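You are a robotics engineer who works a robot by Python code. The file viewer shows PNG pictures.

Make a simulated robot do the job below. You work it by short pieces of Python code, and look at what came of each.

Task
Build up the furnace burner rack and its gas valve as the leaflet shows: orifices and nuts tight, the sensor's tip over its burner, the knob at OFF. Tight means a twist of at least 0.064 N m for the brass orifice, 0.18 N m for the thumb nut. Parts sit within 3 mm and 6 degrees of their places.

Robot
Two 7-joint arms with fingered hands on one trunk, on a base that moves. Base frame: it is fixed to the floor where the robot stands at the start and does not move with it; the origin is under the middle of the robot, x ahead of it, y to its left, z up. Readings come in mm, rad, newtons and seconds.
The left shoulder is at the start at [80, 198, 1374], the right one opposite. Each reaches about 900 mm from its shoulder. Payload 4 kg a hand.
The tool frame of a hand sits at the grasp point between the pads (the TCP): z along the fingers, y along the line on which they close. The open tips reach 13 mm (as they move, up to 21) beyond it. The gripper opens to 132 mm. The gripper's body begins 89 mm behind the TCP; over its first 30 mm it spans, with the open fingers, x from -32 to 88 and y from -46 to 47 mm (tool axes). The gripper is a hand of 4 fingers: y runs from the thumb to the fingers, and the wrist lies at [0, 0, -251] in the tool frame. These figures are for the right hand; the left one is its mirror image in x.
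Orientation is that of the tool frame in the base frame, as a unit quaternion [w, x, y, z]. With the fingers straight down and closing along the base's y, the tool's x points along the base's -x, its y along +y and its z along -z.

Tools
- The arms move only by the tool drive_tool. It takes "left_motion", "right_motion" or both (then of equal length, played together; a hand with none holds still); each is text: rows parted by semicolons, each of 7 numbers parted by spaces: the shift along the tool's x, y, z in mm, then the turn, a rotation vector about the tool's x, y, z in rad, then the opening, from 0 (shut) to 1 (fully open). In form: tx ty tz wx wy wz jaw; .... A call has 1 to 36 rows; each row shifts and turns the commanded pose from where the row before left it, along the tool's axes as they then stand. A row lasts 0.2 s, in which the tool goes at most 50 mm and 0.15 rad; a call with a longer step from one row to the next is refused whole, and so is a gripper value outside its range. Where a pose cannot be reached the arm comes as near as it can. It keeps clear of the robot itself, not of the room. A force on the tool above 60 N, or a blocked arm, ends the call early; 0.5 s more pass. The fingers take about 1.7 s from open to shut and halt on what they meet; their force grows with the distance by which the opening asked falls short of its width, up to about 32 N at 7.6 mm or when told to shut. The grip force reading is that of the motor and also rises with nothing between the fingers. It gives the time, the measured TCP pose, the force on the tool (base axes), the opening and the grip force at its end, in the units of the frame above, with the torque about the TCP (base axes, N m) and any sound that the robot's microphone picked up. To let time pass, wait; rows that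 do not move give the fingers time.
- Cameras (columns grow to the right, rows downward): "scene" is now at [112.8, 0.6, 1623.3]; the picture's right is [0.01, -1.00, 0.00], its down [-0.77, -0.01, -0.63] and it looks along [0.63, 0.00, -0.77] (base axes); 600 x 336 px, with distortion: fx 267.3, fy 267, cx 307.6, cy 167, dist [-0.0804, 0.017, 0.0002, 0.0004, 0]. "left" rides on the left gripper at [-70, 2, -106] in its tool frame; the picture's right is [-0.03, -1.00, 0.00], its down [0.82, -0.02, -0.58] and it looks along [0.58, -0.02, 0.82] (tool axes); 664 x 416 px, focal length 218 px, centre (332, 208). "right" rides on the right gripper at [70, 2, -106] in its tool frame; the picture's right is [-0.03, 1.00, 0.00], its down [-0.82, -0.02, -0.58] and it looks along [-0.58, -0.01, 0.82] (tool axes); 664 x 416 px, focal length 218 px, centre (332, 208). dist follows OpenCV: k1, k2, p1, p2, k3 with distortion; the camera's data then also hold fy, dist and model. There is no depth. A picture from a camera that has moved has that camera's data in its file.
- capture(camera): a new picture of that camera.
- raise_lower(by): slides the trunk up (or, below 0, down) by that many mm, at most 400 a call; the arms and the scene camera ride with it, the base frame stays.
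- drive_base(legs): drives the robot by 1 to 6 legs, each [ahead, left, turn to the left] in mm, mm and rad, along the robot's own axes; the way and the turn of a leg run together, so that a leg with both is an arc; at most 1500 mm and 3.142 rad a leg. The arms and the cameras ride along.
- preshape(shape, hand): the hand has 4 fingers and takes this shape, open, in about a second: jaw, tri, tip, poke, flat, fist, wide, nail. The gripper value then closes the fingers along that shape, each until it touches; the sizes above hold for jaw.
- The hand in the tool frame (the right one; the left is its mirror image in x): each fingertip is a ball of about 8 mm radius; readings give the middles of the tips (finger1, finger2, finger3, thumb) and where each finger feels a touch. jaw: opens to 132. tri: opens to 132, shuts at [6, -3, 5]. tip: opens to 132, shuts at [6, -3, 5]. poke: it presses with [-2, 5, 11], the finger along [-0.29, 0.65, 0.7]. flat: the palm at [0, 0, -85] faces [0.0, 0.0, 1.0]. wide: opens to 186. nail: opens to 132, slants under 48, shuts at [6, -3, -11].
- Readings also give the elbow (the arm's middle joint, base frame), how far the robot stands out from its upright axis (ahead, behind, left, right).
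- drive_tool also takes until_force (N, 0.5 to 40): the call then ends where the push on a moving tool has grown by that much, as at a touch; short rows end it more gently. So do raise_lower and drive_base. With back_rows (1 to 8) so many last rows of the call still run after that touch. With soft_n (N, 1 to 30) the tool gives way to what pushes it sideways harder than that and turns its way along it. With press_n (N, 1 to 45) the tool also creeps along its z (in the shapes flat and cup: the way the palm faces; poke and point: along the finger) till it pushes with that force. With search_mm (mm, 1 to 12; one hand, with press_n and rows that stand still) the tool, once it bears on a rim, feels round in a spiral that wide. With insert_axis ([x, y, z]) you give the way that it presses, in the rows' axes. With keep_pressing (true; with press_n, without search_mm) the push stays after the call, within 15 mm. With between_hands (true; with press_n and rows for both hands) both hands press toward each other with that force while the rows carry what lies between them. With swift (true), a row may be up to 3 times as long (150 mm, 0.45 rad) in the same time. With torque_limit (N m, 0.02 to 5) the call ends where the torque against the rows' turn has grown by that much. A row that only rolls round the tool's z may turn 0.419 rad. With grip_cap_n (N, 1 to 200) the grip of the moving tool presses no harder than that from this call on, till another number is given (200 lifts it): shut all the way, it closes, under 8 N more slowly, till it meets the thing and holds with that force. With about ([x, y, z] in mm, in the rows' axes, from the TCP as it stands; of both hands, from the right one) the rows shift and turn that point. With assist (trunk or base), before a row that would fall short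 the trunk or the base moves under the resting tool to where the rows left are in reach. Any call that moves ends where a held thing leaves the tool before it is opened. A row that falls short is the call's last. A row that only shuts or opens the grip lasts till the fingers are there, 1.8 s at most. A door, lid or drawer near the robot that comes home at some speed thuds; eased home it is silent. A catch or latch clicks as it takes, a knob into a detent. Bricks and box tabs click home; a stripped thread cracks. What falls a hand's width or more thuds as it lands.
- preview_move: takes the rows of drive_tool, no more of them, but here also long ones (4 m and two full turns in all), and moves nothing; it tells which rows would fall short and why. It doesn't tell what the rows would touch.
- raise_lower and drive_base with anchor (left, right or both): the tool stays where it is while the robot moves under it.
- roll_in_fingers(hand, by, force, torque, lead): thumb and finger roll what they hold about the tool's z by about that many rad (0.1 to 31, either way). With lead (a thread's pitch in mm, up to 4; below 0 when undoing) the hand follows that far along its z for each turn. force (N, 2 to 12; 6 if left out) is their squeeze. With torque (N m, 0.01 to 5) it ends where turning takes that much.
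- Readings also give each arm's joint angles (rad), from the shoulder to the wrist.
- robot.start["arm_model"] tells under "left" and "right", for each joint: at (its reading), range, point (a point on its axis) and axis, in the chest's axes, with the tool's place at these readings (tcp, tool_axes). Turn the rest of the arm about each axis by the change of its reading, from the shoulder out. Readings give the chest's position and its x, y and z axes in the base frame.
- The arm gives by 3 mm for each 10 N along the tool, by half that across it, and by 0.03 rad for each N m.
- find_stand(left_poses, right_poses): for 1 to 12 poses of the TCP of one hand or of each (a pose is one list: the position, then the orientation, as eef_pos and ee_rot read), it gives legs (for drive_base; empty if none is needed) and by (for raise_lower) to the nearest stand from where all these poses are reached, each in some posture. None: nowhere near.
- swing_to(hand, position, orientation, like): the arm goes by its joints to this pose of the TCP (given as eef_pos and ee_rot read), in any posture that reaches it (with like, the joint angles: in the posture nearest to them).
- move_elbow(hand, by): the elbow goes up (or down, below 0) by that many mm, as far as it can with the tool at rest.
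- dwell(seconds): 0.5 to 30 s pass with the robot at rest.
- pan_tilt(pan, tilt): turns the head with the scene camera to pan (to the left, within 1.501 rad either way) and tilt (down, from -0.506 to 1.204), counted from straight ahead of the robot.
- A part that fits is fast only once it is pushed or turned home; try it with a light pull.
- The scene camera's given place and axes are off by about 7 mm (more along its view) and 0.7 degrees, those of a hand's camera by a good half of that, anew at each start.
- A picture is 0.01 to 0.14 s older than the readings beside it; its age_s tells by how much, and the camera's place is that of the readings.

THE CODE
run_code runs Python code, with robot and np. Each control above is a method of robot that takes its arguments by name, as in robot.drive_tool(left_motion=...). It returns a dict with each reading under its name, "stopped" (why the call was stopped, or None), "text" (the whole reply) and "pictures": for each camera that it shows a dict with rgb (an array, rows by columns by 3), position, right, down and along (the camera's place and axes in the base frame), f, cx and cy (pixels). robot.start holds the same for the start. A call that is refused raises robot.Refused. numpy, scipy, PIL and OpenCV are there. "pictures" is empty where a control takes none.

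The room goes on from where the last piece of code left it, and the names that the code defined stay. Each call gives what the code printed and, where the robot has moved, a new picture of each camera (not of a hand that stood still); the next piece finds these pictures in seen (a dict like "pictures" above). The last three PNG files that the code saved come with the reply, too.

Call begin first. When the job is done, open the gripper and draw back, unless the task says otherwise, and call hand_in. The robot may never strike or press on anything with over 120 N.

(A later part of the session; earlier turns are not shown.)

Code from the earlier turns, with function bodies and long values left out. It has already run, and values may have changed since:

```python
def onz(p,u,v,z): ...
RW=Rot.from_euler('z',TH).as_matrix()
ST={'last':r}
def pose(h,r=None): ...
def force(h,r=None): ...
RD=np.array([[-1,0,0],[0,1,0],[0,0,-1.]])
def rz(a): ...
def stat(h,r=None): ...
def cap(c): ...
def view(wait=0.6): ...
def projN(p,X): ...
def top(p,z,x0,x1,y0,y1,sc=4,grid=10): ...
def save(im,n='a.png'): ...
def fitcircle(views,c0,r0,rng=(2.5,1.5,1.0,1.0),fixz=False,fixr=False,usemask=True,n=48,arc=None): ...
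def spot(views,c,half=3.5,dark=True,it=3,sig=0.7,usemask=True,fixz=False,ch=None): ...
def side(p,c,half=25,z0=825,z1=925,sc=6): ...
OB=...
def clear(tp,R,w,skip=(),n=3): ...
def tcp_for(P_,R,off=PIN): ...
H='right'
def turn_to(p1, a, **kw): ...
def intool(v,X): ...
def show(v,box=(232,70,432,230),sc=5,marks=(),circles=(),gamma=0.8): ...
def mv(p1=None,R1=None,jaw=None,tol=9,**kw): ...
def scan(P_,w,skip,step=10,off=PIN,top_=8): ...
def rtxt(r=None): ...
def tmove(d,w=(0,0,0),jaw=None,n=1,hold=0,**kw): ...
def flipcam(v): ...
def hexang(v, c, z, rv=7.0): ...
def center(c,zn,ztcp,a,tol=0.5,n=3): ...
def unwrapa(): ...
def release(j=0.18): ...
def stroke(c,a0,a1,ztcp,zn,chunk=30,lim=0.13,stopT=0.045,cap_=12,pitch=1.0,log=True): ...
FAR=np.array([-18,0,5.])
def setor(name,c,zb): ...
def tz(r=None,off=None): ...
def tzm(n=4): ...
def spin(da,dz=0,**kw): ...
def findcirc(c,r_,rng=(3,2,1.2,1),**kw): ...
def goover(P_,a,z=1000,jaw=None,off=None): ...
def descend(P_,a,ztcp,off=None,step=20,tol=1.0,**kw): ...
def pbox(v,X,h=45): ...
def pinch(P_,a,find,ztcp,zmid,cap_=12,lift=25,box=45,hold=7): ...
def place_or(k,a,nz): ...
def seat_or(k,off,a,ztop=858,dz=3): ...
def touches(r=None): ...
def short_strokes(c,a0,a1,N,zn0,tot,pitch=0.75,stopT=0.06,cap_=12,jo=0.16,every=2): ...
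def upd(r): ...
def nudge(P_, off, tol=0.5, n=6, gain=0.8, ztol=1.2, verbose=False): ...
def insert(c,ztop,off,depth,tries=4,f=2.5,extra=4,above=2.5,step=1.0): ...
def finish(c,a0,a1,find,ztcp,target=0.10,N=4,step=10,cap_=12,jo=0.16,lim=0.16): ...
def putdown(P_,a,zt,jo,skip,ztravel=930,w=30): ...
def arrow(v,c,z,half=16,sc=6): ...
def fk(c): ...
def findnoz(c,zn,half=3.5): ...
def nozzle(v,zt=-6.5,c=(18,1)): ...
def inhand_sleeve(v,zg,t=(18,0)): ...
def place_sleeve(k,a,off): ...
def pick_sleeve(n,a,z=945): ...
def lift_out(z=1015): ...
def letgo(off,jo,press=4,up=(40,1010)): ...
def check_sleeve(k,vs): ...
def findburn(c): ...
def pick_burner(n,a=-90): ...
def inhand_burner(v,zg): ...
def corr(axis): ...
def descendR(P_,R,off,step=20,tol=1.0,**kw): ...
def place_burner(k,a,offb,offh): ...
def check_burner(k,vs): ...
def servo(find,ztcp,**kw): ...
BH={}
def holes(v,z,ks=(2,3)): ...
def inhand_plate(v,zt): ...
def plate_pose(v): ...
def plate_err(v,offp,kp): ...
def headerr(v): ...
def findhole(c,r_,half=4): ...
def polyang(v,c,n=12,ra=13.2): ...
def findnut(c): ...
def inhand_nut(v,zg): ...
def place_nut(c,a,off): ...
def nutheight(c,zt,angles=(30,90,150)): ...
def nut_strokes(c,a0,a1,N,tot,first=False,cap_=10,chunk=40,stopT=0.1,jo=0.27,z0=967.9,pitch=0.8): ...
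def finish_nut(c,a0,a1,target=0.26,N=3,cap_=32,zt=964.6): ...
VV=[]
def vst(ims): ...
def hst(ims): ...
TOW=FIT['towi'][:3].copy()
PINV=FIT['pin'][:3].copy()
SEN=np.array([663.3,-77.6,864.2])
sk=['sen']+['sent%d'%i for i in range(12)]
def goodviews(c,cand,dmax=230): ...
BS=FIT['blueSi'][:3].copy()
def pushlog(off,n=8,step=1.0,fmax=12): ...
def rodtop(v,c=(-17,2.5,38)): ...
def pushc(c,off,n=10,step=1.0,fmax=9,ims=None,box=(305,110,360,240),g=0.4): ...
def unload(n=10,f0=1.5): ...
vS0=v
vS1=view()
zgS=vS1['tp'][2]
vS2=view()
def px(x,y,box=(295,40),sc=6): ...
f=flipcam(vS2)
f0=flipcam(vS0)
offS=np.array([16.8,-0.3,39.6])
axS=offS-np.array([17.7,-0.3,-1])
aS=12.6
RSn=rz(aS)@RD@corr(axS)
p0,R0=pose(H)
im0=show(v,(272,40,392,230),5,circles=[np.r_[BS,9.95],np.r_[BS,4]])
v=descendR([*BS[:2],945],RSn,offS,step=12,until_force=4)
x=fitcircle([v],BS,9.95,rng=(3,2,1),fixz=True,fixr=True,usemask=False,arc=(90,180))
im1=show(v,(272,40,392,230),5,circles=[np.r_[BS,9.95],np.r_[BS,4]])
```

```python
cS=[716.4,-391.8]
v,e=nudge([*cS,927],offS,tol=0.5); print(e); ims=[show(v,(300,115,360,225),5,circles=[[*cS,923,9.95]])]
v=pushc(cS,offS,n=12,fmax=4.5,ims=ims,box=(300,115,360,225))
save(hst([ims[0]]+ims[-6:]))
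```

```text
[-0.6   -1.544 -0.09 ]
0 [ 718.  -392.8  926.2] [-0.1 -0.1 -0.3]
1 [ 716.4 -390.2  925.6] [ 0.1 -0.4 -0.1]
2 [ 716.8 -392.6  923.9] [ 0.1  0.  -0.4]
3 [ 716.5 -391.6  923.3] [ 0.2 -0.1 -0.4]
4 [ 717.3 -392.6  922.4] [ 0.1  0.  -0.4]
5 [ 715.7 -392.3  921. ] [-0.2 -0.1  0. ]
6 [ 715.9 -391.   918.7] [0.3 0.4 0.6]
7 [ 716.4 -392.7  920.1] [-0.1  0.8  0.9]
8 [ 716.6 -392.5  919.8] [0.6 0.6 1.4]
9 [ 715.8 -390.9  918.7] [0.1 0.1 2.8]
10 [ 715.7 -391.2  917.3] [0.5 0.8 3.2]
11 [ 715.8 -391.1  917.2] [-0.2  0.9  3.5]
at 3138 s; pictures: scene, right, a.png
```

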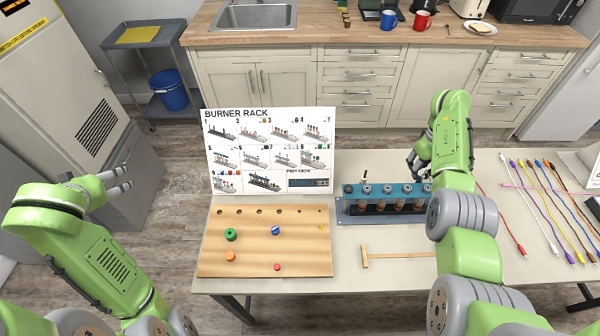

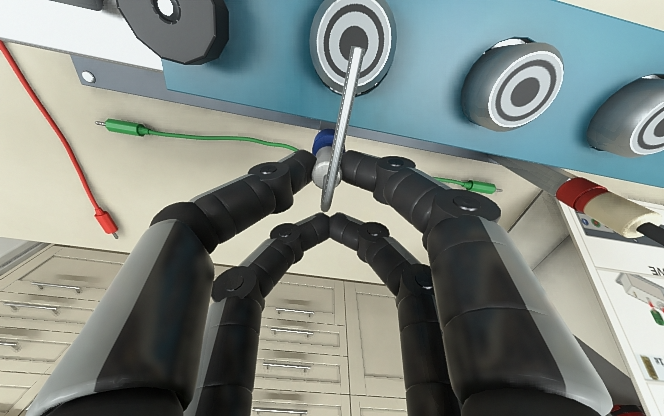

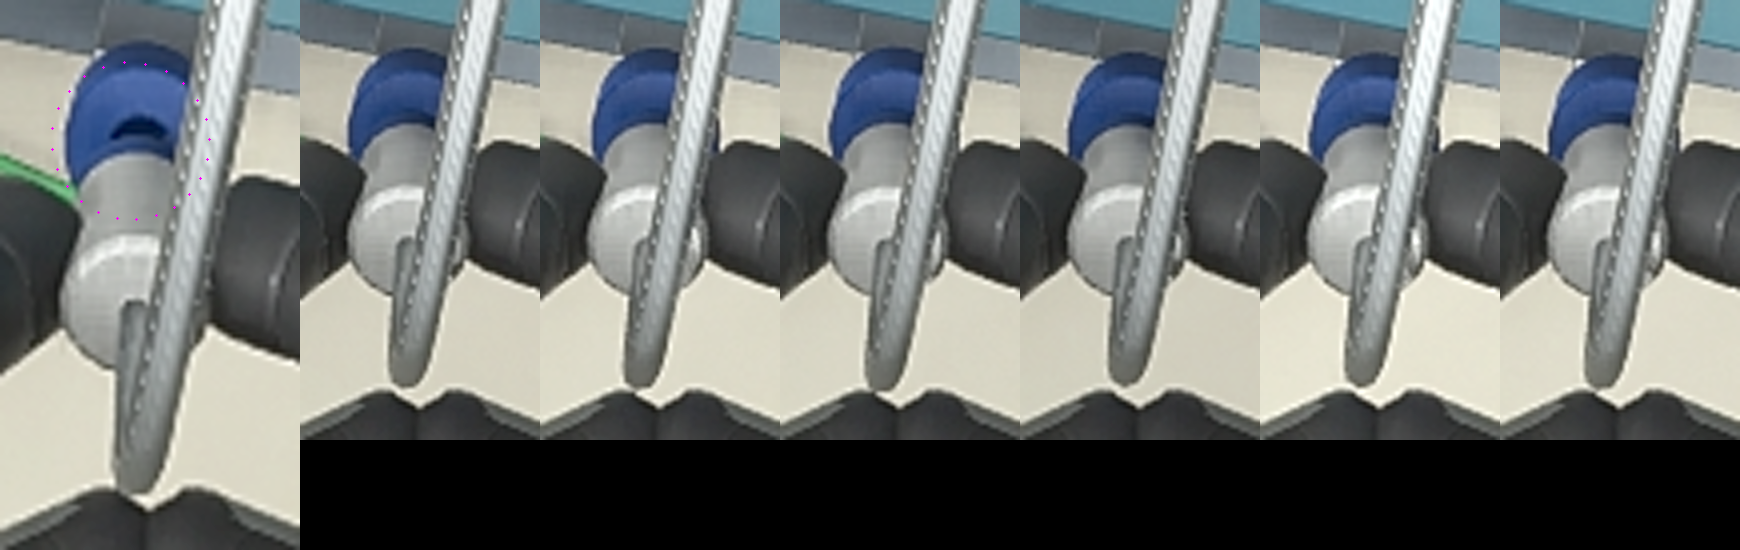

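```python
tmove([0,0,0],jaw=0,hold=3,grip_cap_n=26)
def pushf(off,n=10,step=1.0,fmax=14,ims=None,box=(300,40,380,225),k=0.25,after=2,c=None):
    # push down, giving way sideways to the measured force; stop some steps after a sound
    left=None; F=np.zeros(3)
    for i in range(n):
        p,R=pose(H); e=np.clip(np.r_[F[:2],0]*k,-0.5,0.5)
        if c is not None: e=e+np.r_[np.array(c[:2])-(p+R@off)[:2],0]*0.25
        r=tmove(R.T@e+[0,0,step],hold=3); p,R=pose(H); F=RW.T@np.array(r['right_mean force'])
        print(i,(p+R@off).round(1),F.round(1))
        if ims is not None: ims.append(show(cap('right'),box,3))
        if r.get('heard') and left is None: left=after
        if left is not None:
            if left==0: break
            left-=1
        if F[2]>fmax or np.hypot(*F[:2])>6: break
    return view()
ims=[]; v=pushf(offS,n=16,fmax=15,ims=ims,c=[716.2,-391.4])
save(hst(ims[-8:]))
```

```text
0 [ 716.8 -391.9  915.8] [-0.5  0.9  2.8]
1 [ 716.5 -391.9  915.6] [-0.1  0.7  3.2]
2 [ 716.3 -391.9  915.3] [-0.1  0.6  4.3]
3 [ 717.4 -392.1  914.5] [0.3 0.4 6. ]
4 [ 714.2 -392.2  914.2] [0.3 0.1 6.2]
5 [ 717.6 -391.1  913.9] [ 0.1 -0.   7. ]
6 [ 717.6 -391.2  913.7] [-0.2  0.4  7.6]
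7 [ 716.9 -392.7  912.9] [-0.5  0.4  9. ]
8 [ 717.1 -391.1  912. ] [-0.   0.6 10. ]
9 [ 715.4 -392.1  909.9] [ 0.5 -0.3  7.5]
  >> 3149.1 {'heard': 'snap'}
10 [ 715.4 -391.2  911.1] [ 0.3 -0.7  7.8]
11 [ 715.5 -390.8  908.2] [-0.  -0.3  8.4]
12 [ 715.9 -390.9  907.9] [ 0.1 -0.3 10.5]
at 3152 s; pictures: scene, right, a.png
```

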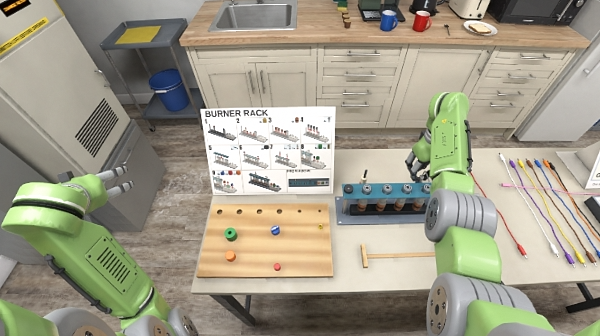

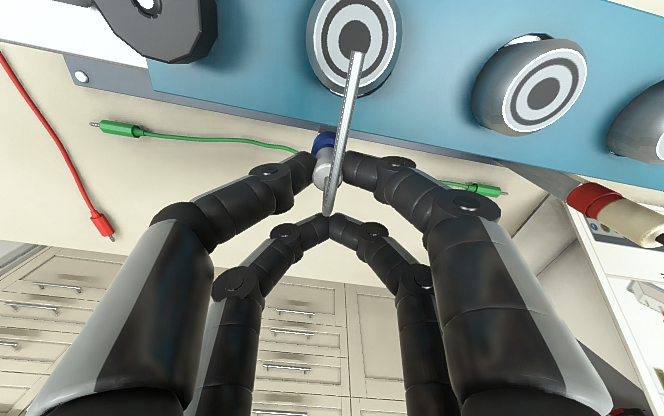

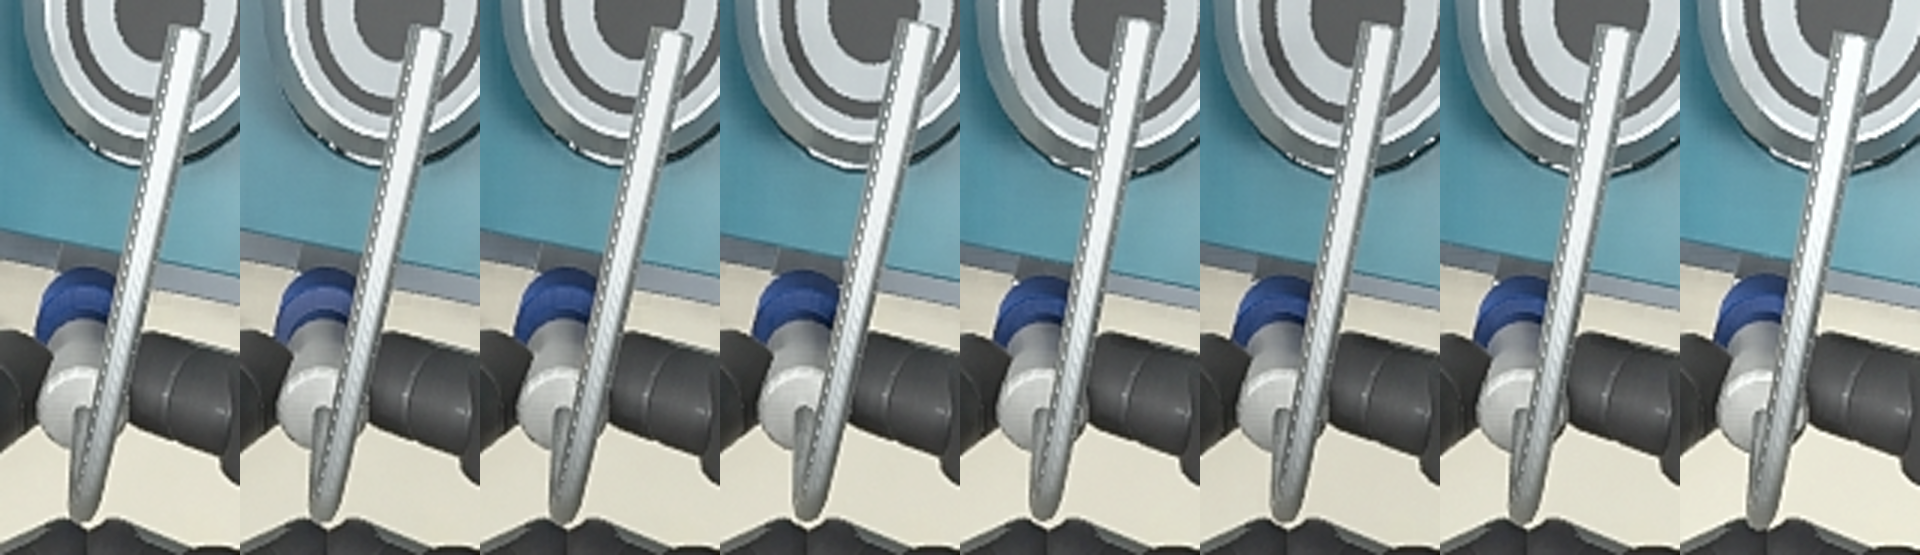

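```python
v=pushf(offS,n=2,fmax=13)
unload()
tmove([0,0,0],jaw=0.19,hold=3); v1=view(); print(touches(),ST['last']['right_mean force'])
tmove([0,0,-50],n=6); v2=view(); p0,R0=pose(H); mv([p0[0],p0[1],1025],R0); v3=view()
turn_to([690,-392,1025],0,jaw=0.5); v4=view()
SV=[v1,v2,v3,v4]
zw=923+(890-834.3)
save(vst([hst([top(v,zw,650,730,-417,-367,6) for v in SV]),hst([top(v,964.7,650,730,-417,-367,6) for v in SV])]))
```

```text
0 [ 716.  -390.9  907.8] [-0.6 -1.  11.4]
1 [ 716.6 -391.2  907.6] [-1.  -1.  12.8]
unloaded [ 1.3 -0.3  0.8] [ 732.8 -386.7  947.1]
None [0.1, 0.22, 0.14]
at 3168 s; pictures: scene, right, a.png
```

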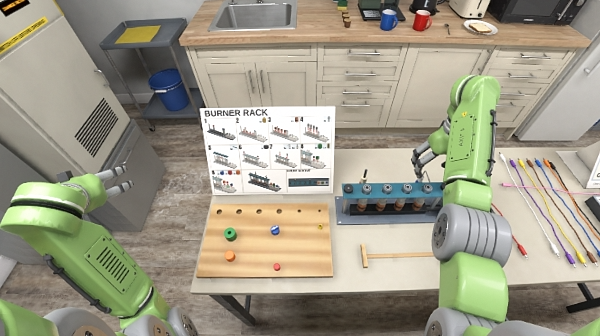

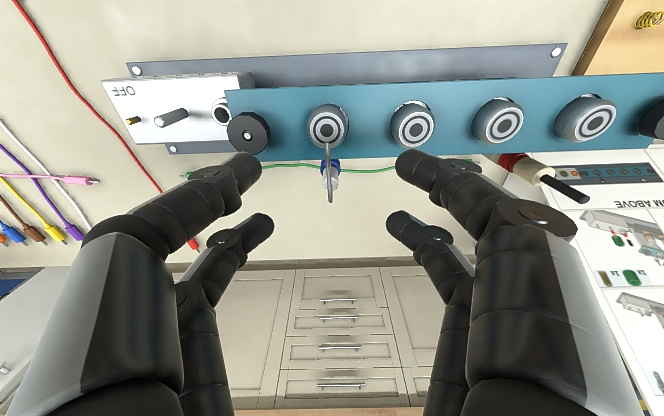

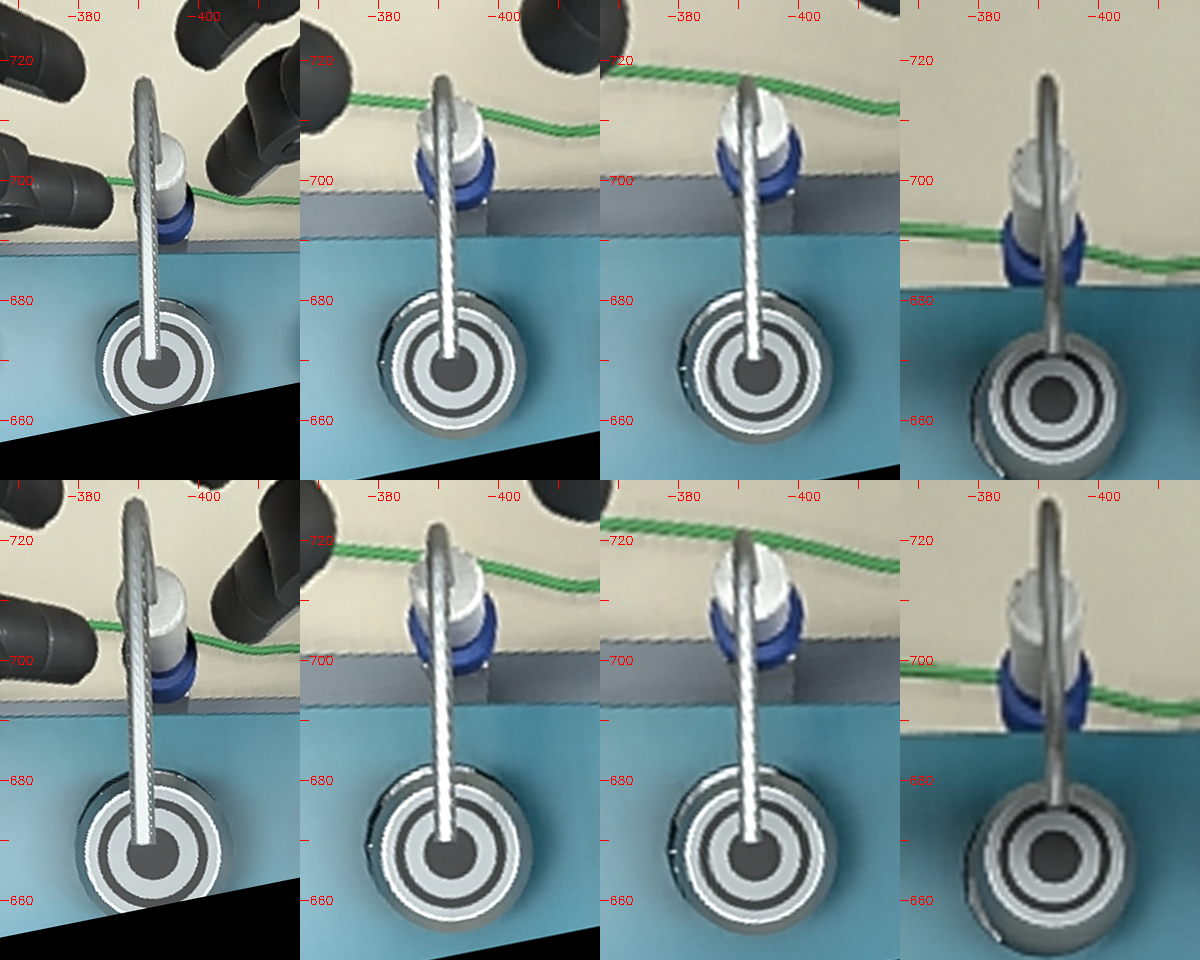

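```python
for k in sk: OB.pop(k,None)
OB['sen']=(716,-391.6,7,953)
for i,x in enumerate(np.linspace(670,716,12)): OB['sent%d'%i]=(x,-392,2,983)
# valve top height from the OFF print, boss ring height
print(spot(VV,[651,-594,870],3,usemask=False))
for z0 in (879,882,885):
    print('boss',fitcircle(VV,[*TOW[:2],z0],12.8,rng=(1.5,1,1),usemask=False))
def zs_(c,half,zr):
    out=[]
    for z in zr:
        L=[top(p,z,c[0]-half,c[0]+half,c[1]-half,c[1]+half,3,0).astype('f').mean(2) for p in VV[1:]]
        L=[(l-l.mean())/(l.std()+1e-6) for l in L]; out.append(np.mean(L,0).var())
    return zr[int(np.argmax(out))],np.round(out,2)
print(zs_([652,-594],11,np.arange(864,878,1.0)))
print([ (k,np.round(v_,0).tolist()) for k,v_ in OB.items() if k.startswith('plate') and v_[1]<-400])
for i,(x,y) in enumerate([(x,y) for x in (655,672,690) for y in np.arange(-495,-605,-18)]): OB['vt%d'%i]=(x,y,17,871)
print('spring',scan([*TOW[:2],898],22,['tow'],step=10,top_=12))
OB['coilP']=(PINV[0],PINV[1],17,900)
print('orange',scan([*TOW[:2],898],37,['tow'],step=10,top_=12))
print('orangeFAR',scan([*TOW[:2],898],37,['tow'],step=10,off=FAR,top_=12))
OB.pop('coilP')
print('coil',scan([*PINV[:2],892],44,['vpin'],step=10,top_=14))
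```

```text
(array([ 650.705, -592.521,  871.386]), 1.3, 6)
boss (array([ 671.343, -494.342,  879.923,   13.088]), 0.37, 7)
boss (array([ 671.055, -494.249,  882.399,   12.931]), 0.36, 7)
boss (array([ 670.901, -494.432,  884.47 ,   12.932]), 0.38, 7)
(np.float64(875.0), array([0.24, 0.23, 0.24, 0.25, 0.26, 0.28, 0.32, 0.38, 0.47, 0.57, 0.64, 0.64, 0.59, 0.51], dtype=float32))
[('plate16', [668.0, -408.0, 25.0, 950.0]), ('plate17', [669.0, -423.0, 25.0, 950.0]), ('plate18', [669.0, -438.0, 25.0, 950.0]), ('platec2', [647.0, -459.0, 4.0, 950.0]), ('platec3', [691.0, -459.0, 4.0, 950.0])]
spring [(-90, (8.4, 'vpin')), (-80, (2.9, 'vpin')), (-100, (1.6, 'vpin')), (-70, (-3.1, 'vpin')), (-110, (-4.0, 'vpin')), (-40, (-7.5, 'platec3')), (-60, (-7.8, 'vpin')), (-120, (-8.9, 'vpin')), (-130, (-10.3, 'vpin')), (100, (-10.4, 'plate18')), (-140, (-10.7, 'platec2')), (-50, (-11.2, 'vpin'))]
orange [(-90, (2.9, 'coilP')), (-80, (-3.3, 'coilP')), (-100, (-4.8, 'coilP')), (100, (-6.8, 'platec3')), (80, (-9.2, 'plate18')), (90, (-9.3, 'platec2')), (-40, (-10.0, 'coilP')), (-60, (-10.0, 'coilP')), (-70, (-10.0, 'coilP')), (-110, (-10.0, 'coilP')), (-120, (-10.0, 'coilP')), (-140, (-10.0, 'coilP'))]
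orangeFAR [(90, (2.9, 'coilP')), (100, (-3.3, 'coilP')), (80, (-4.8, 'coilP')), (-80, (-6.8, 'platec3')), (-100, (-9.2, 'plate18')), (-90, (-9.3, 'platec2')), (140, (-10.0, 'coilP')), (120, (-10.0, 'coilP')), (110, (-10.0, 'coilP')), (70, (-10.0, 'coilP')), (60, (-10.0, 'coilP')), (40, (-10.0, 'coilP'))]
coil [(-80, (13.0, 'vt16')), (-90, (13.0, 'vt16')), (90, (10.1, 'tow')), (-70, (10.1, 'stem')), (-100, (10.1, 'stem')), (100, (3.8, 'tow')), (-150, (3.7, 'tow')), (-140, (3.1, 'stem')), (-30, (3.0, 'stem')), (-60, (2.4, 'stem')), (-110, (2.4, 'stem')), (80, (2.2, 'tow')), (160, (-0.2, 'tow')), (-20, (-0.2, 'tow'))]
at 3168 s; pictures: none, as the robot has not moved
```

```python
for i,(x,y) in enumerate([(x,y) for x in (655,672,690) for y in np.arange(-495,-605,-18)]): OB['vt%d'%i]=(x,y,17,875)
SPR=np.array([603,-77,852.])
print([(a,min(clear(tcp_for([*SPR[:2],z],rz(a)@RD),rz(a)@RD,24,['spring'],1)[0] for z in range(848,960,8))) for a in range(-120,121,30)])
print([l for l in ST['last']['text'].split('\n') if l.startswith(('stands','chest','trunk','robot x'))])
turn_to([640,-330,1035],0,jaw=0.5); turn_to([600,-120,1030],-20)
SPV=[]
turn_to([575,-40,985],-20); SPV.append(view())
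turn_to([545,-40,915],-20); SPV.append(view())
turn_to([545,-10,885],-45); SPV.append(view())
turn_to([585,-10,890],-85); SPV.append(view())
save(hst([side(p,SPR,16,820,870,10) for p in SPV]),'a.png')
save(hst([show(p,pbox(p,SPR,40),5) for p in SPV]),'b.png')
```

```text
[(-120, (7.5, 'platec0')), (-90, (11.7, 'platec0')), (-60, (22.4, 'platec0')), (-30, (12.6, 'platec0')), (0, (7.1, 'platec0')), (30, (17.6, 'platec0')), (60, (29.2, 'platec0')), (90, (9.5, 'platec0')), (120, (4.4, 'platec0'))]
['trunk travel left (down, up): [-774.0, 66.0]', 'robot x, y, heading: [726.5, -471.4, 1.386]', 'stands out: [636.0, 275.0, 562.0, 423.0]', 'chest position: [725.7, -469.6, 1364.6]', 'chest axes: [[0.1843, 0.9829, -0.0021], [-0.9829, 0.1843, -0.0001], [0.0003, 0.0021, 1.0]]']
at 3178 s; pictures: scene, right, a.png, b.png
```

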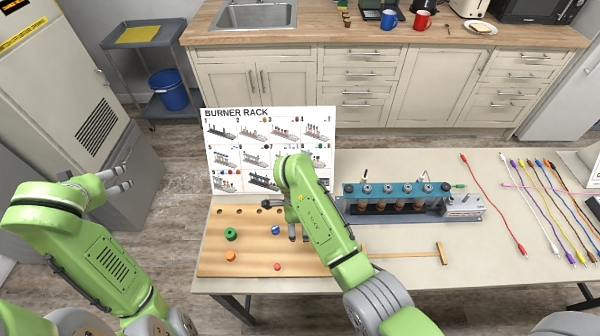

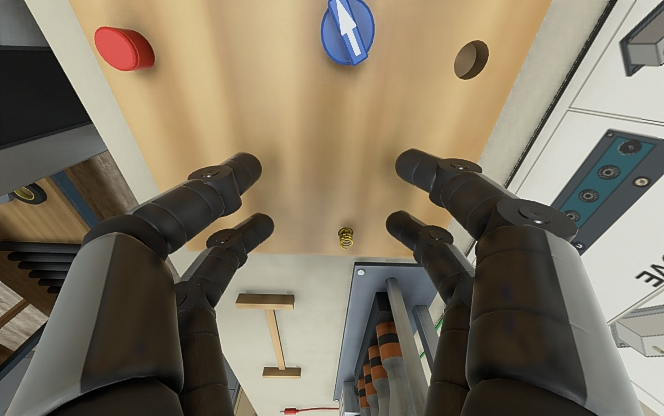

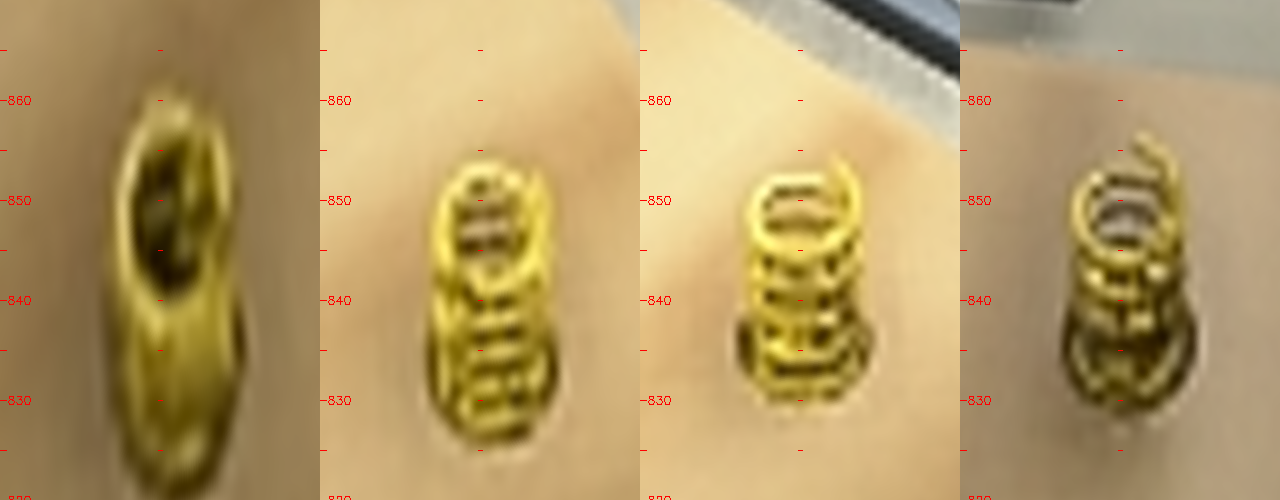

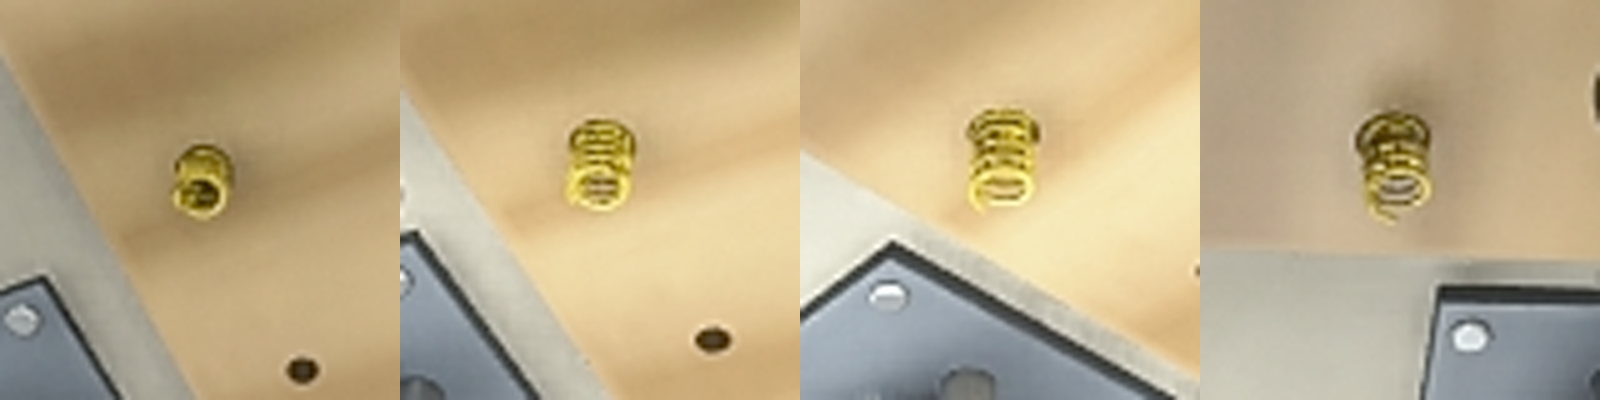

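```python
xh=fitcircle(SPV,[602.5,-77.5,834.3],6.7,rng=(2,1.5,1),fixz=True,usemask=False,arc=(70,180)); print(xh)
SPR=np.r_[xh[0][:2],850.5]
p0,R0=pose(H); mv([p0[0],p0[1],920],R0)
goover(SPR,-60,z=920,jaw=0.18)
v=descend(SPR,-60,875,step=10,until_force=4); im0=show(v,(295,110,365,210),7,circles=[np.r_[SPR,5.7],np.r_[SPR[:2],834.3,6.7]])
r=tmove([0,0,19],n=5,until_force=3); print(r['stopped'])
v,e=nudge([*SPR[:2],854.5],np.array([18.1,0.3,0]),tol=0.5); print(e,touches(),force(H).round(1))
save(hst([im0,show(v,(295,110,365,210),7,circles=[np.r_[SPR,5.7],np.r_[SPR[:2],834.3,6.7]]),show(v,(295,110,365,210),7,circles=[[-0,0,0,1]])]))
f=flipcam(v); save(show(f,(295,110,365,210),9,circles=[[-18.1,0,850.5-v['tp'][2],5.7]],marks=[[-18.1,0,850.5-v['tp'][2]]]),'b.png')
```

```text
(array([602.621, -78.208, 834.3  ,   6.63 ]), 0.2, 4)
None
[0.806 0.967 2.088] None [-0.4  0.   0.1]
at 3195 s; pictures: scene, right, a.png, b.png
```

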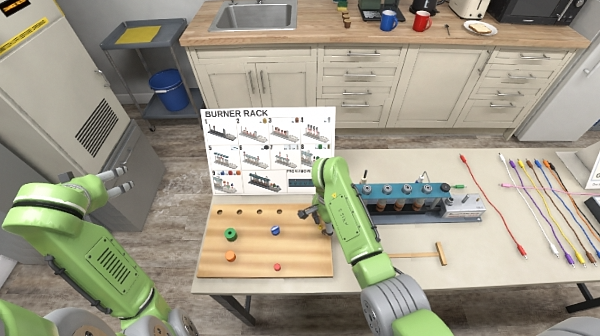

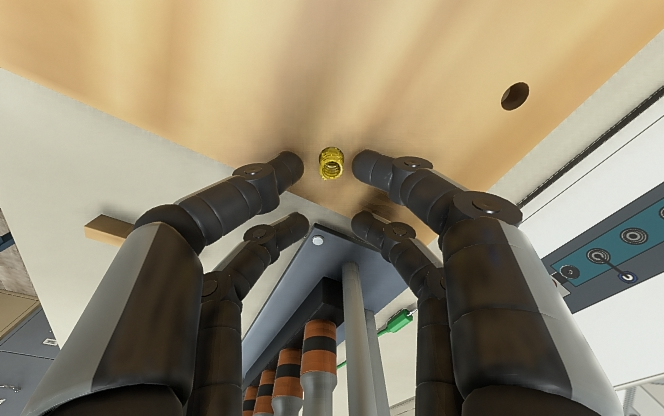

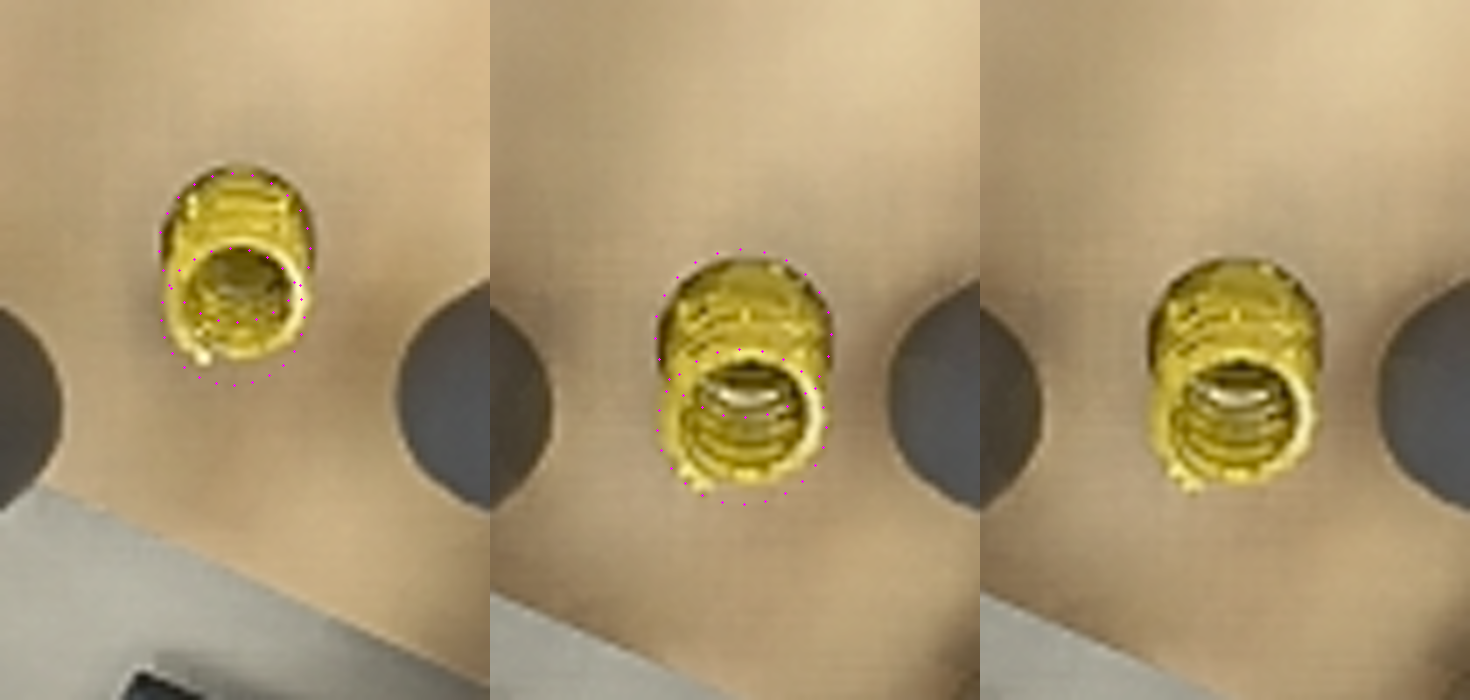

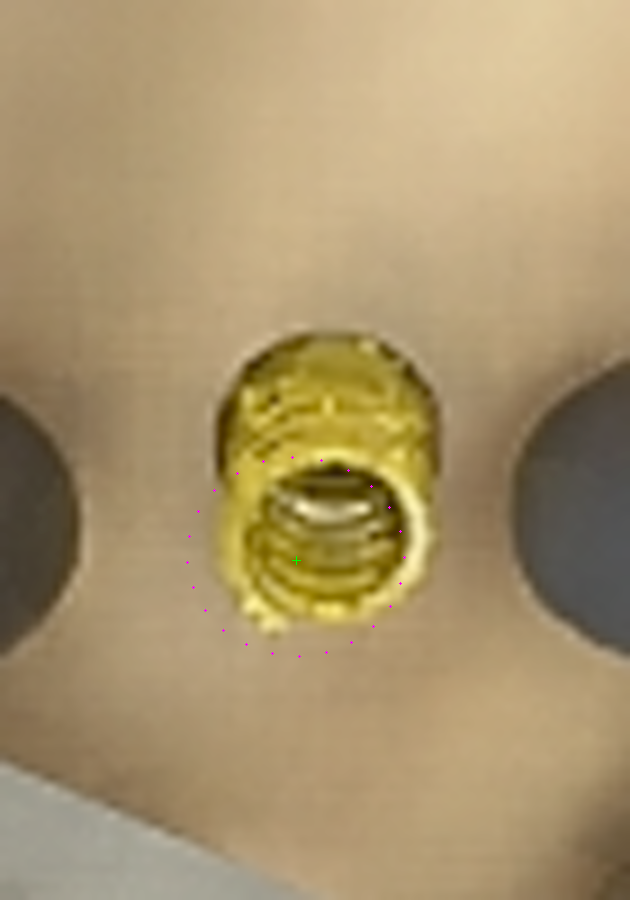

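```python
tmove([0,1.3,-1.3]); v0=view(); print(v0['tp'])
tmove([0,0,0],jaw=0.05,hold=8,grip_cap_n=7); v1=view(); print(touches(),ST['last']['right_gripper_force'],ST['last']['right_grip_width'],force(H).round(1)); zgP=v1['tp'][2]
tmove([0,0,-24],n=6); v2=view(); print(force(H).round(1),touches())
tmove([0,0,-30],n=3); v3=view()
save(hst([show(flipcam(v),(295,110,365,210),6,circles=[[-18.1,0,849-zgP,5.7]]) for v in (v0,v1,v2,v3)]))
```

```text
[611.702 -94.181 854.311]
[[17.9, 7.1, 4.5], None, None, [18.1, -5.2, 5.2]] 2.6 7.7 [ 0.8 -0.5 -0.3]
[ 0.2 -0.6  0.2] [[18.7, 5.8, 4.8], None, None, [17.8, -4.4, 5.6]]
at 3203 s; pictures: scene, right, a.png
```

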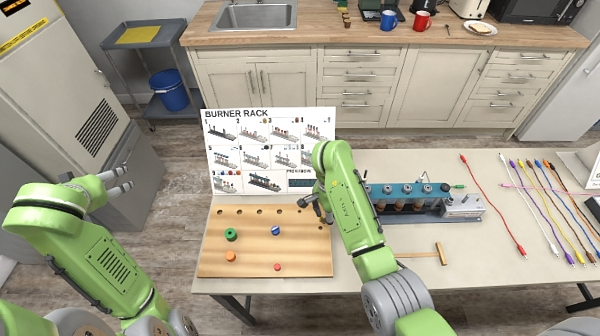

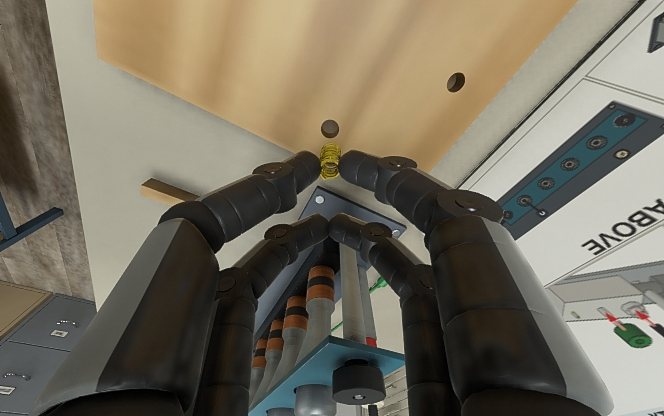

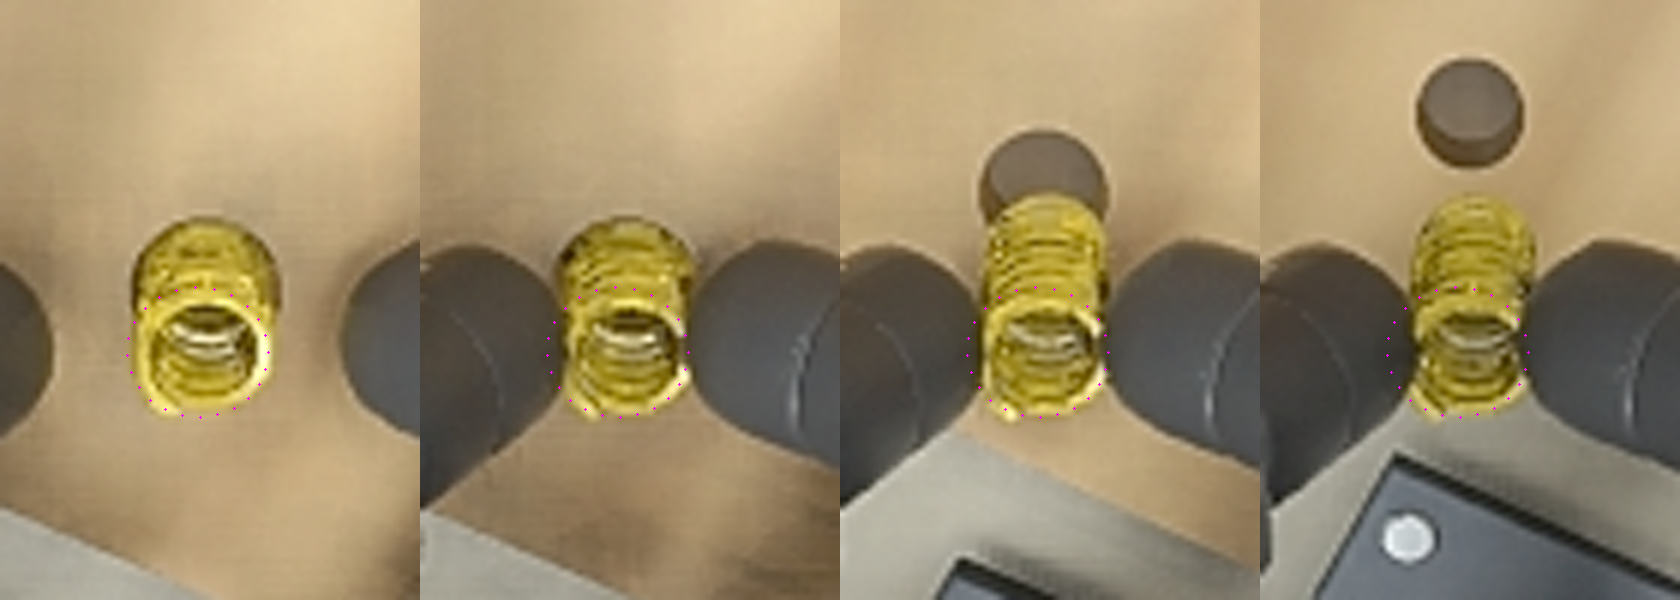

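```python
f=flipcam(v3); print([(z,projN(f,np.array([-18-5.7,0.9,z])).round(1)) for z in (-24,-27,-30,-33)], ST['last']['right_gripper_force'],ST['last']['right_grip_width'],touches())
offP=np.array([18.0,0.9,30.0])
p0,R0=pose(H); mv([p0[0],p0[1],1040],R0,step=25)
turn_to([600,-330,1045],-75,step=25); goover(TOW,-90,z=1045,off=offP); v=view(); print(touches(),ST['last']['right_gripper_force'])
R=rz(-90)@RD
v=descendR([*TOW[:2],930],R,offP,step=15,until_force=4); x=fitcircle([v],TOW,7.03,rng=(2,1.5,1),fixz=True,fixr=True,usemask=False); print(x)
save(hst([show(v,(272,80,392,260),5,circles=[np.r_[TOW,7.03],np.r_[PINV,4.7]]),v['rgb']]))
```

```text
[(-24, array([329.3, 144.3])), (-27, array([329.3, 142.5])), (-30, array([329.3, 140.7])), (-33, array([329.4, 139. ]))] 2.8 5.6 [[18.0, 7.4, 4.4], None, None, [18.1, -4.7, 6.3]]
[[18.0, 6.5, 4.5], None, None, [17.6, -4.8, 5.1]] 1.3
(array([ 670.082, -494.123,  894.168,    7.031]), 0.19, 1)
at 3216 s; pictures: scene, right, a.png
```

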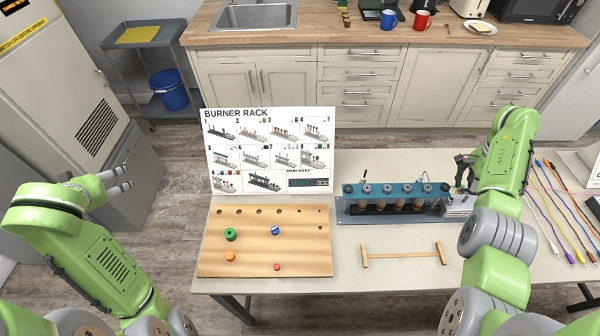

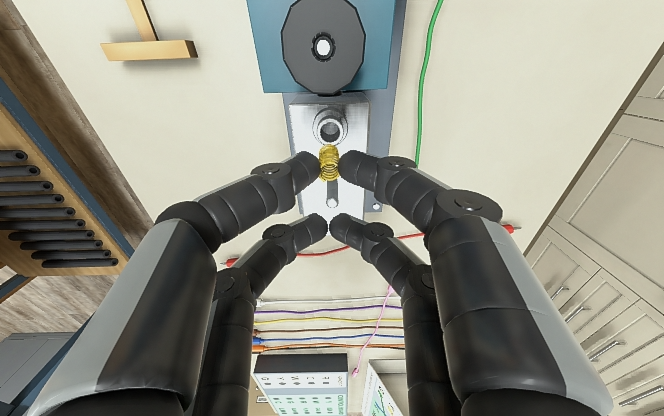

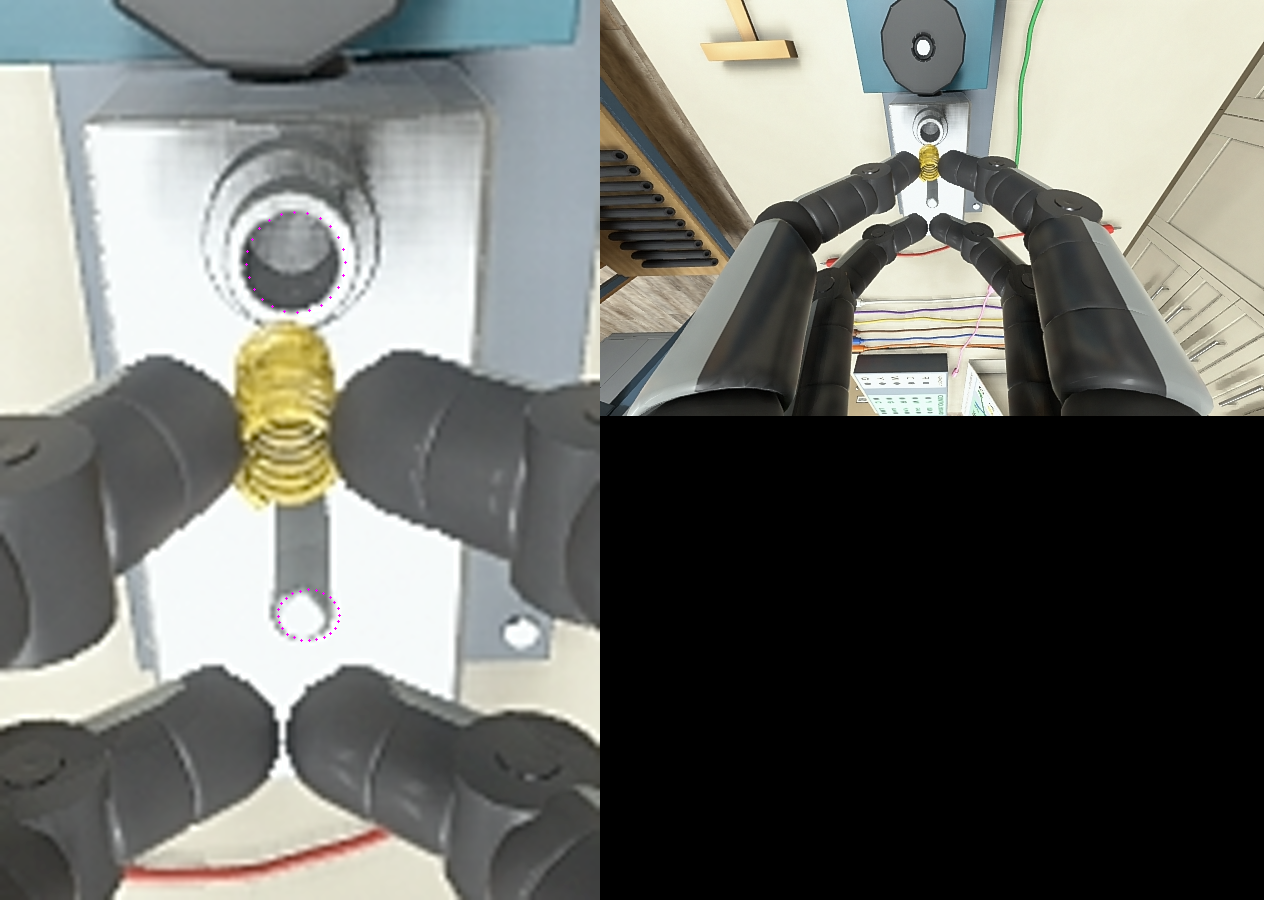

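```python
save(hst([show(flipcam(v_),(300,130,360,195),10,circles=[[-18,0.9,-5,5.7],[-18,0.9,-27.5,5.7]]) for v_ in (v2,v3,v)])); print(touches(),ST['last']['right_gripper_force'],ST['last']['right_grip_width']); rtxt()
```

```text
[[18.0, 5.7, 4.7], None, None, [17.6, -5.0, 5.3]] 3.1 7.9
time_s: 3216.4
right_eef_pos: [1293.8, -8.0, 959.4]
right_force: [0.9, 0.4, 0.2]
right_mean force: [0.0, 0.01, 0.03]
right_ft_torque: [-0.01, 0.0, 0.03]
right_grip_width: 7.9
right_gripper_force: 3.1
right_fingertips: [[19.0, 11.5, 5.4], [-18.3, 7.0, 2.9], [-18.2, -9.1, 3.1], [17.9, -11.2, 5.2]]
right_touch: [[18.0, 5.7, 4.7], -, -, [17.6, -5.0, 5.3]]
right_joint angles: [0.524, 0.483, 0.688, 0.613, 2.349, 2.236, 1.817]
at 3216 s; pictures: a.png
```

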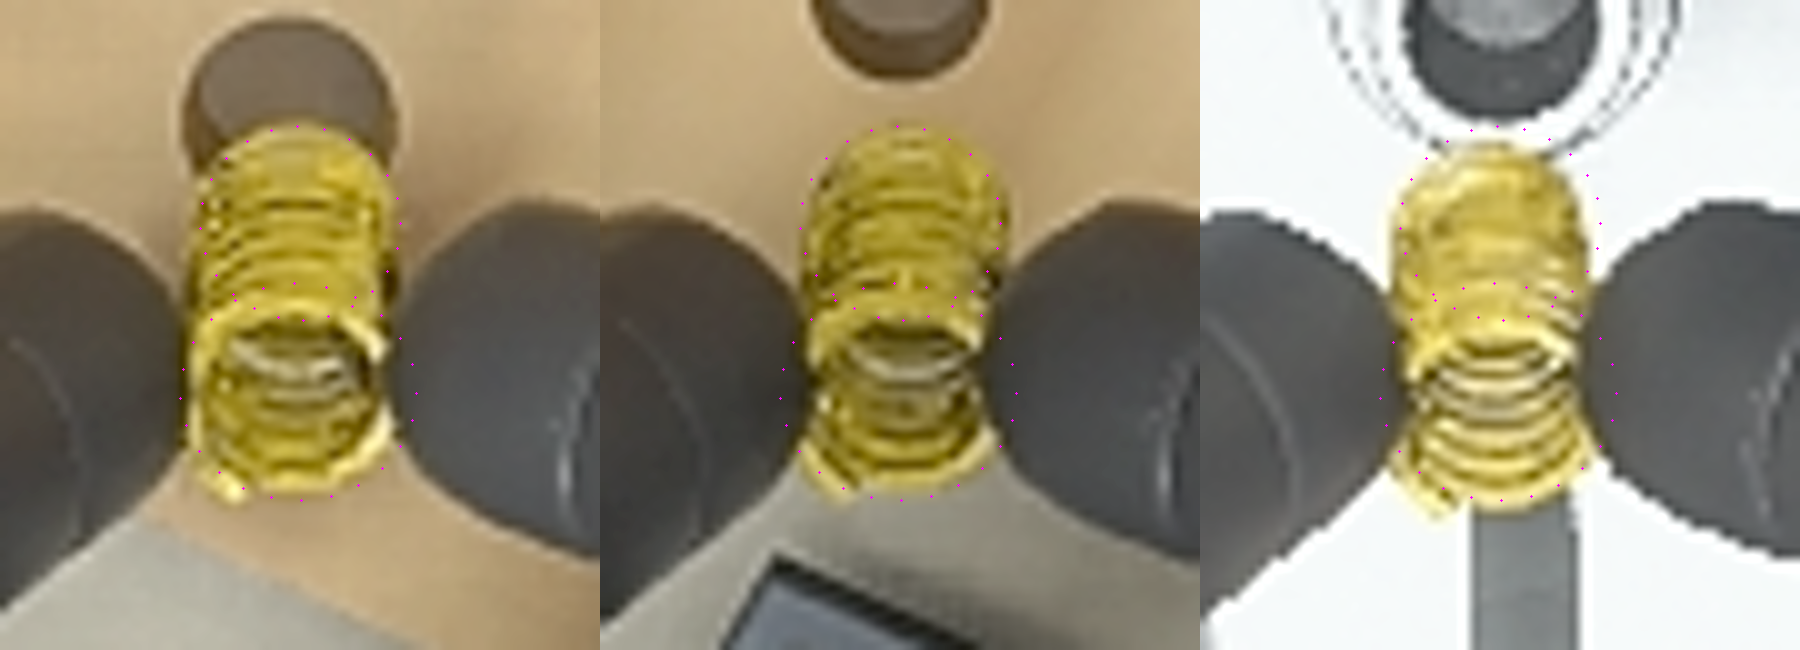

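```python
offP=np.array([17.1,0.4,27.5]); cT=[670.6,-494.3]
def nudge2(P_,off,tol=0.5,n=5,gain=0.6):
    # like nudge, but damped against the noise of the readings
    for i in range(n+1):
        v=view(0.5); e=np.array(P_,float)-(v['tp']+v['tR']@off)
        if (np.hypot(*e[:2])<tol and abs(e[2])<1.3) or i==n: return v,e
        tmove(v['tR'].T@(e*(gain if np.linalg.norm(e)<3 else 1)),n=max(1,int(np.linalg.norm(e)/8)))
v,e=nudge2([*cT,906],offP); ims=[show(v,(300,110,360,240),6,circles=[np.r_[cT,894.2,7.03]])]; print(e)
v,e=nudge2([*cT,898],offP); print(e)
f=flipcam(v); ims.append(show(v,(300,110,360,240),6,circles=[np.r_[cT,894.2,7.03]]))
ims.append(show(f,(300,110,360,240),6,circles=[[-17.1,0.4,-27.5,5.7]]))
x=fitcircle([v],[*cT,894.2],7.03,rng=(2,1.5,1),fixz=True,fixr=True,usemask=False,arc=(110,180)); print(x, intool(v,x[0][:3]))
save(hst(ims))
```

```text
[-0.29  -0.441 -0.547]
[ 0.105 -0.1    0.384]
(array([ 670.611, -493.661,  894.2  ,    7.03 ]), 0.19, 1) [17.618  0.518 30.919]
at 3226 s; pictures: scene, right, a.png
```

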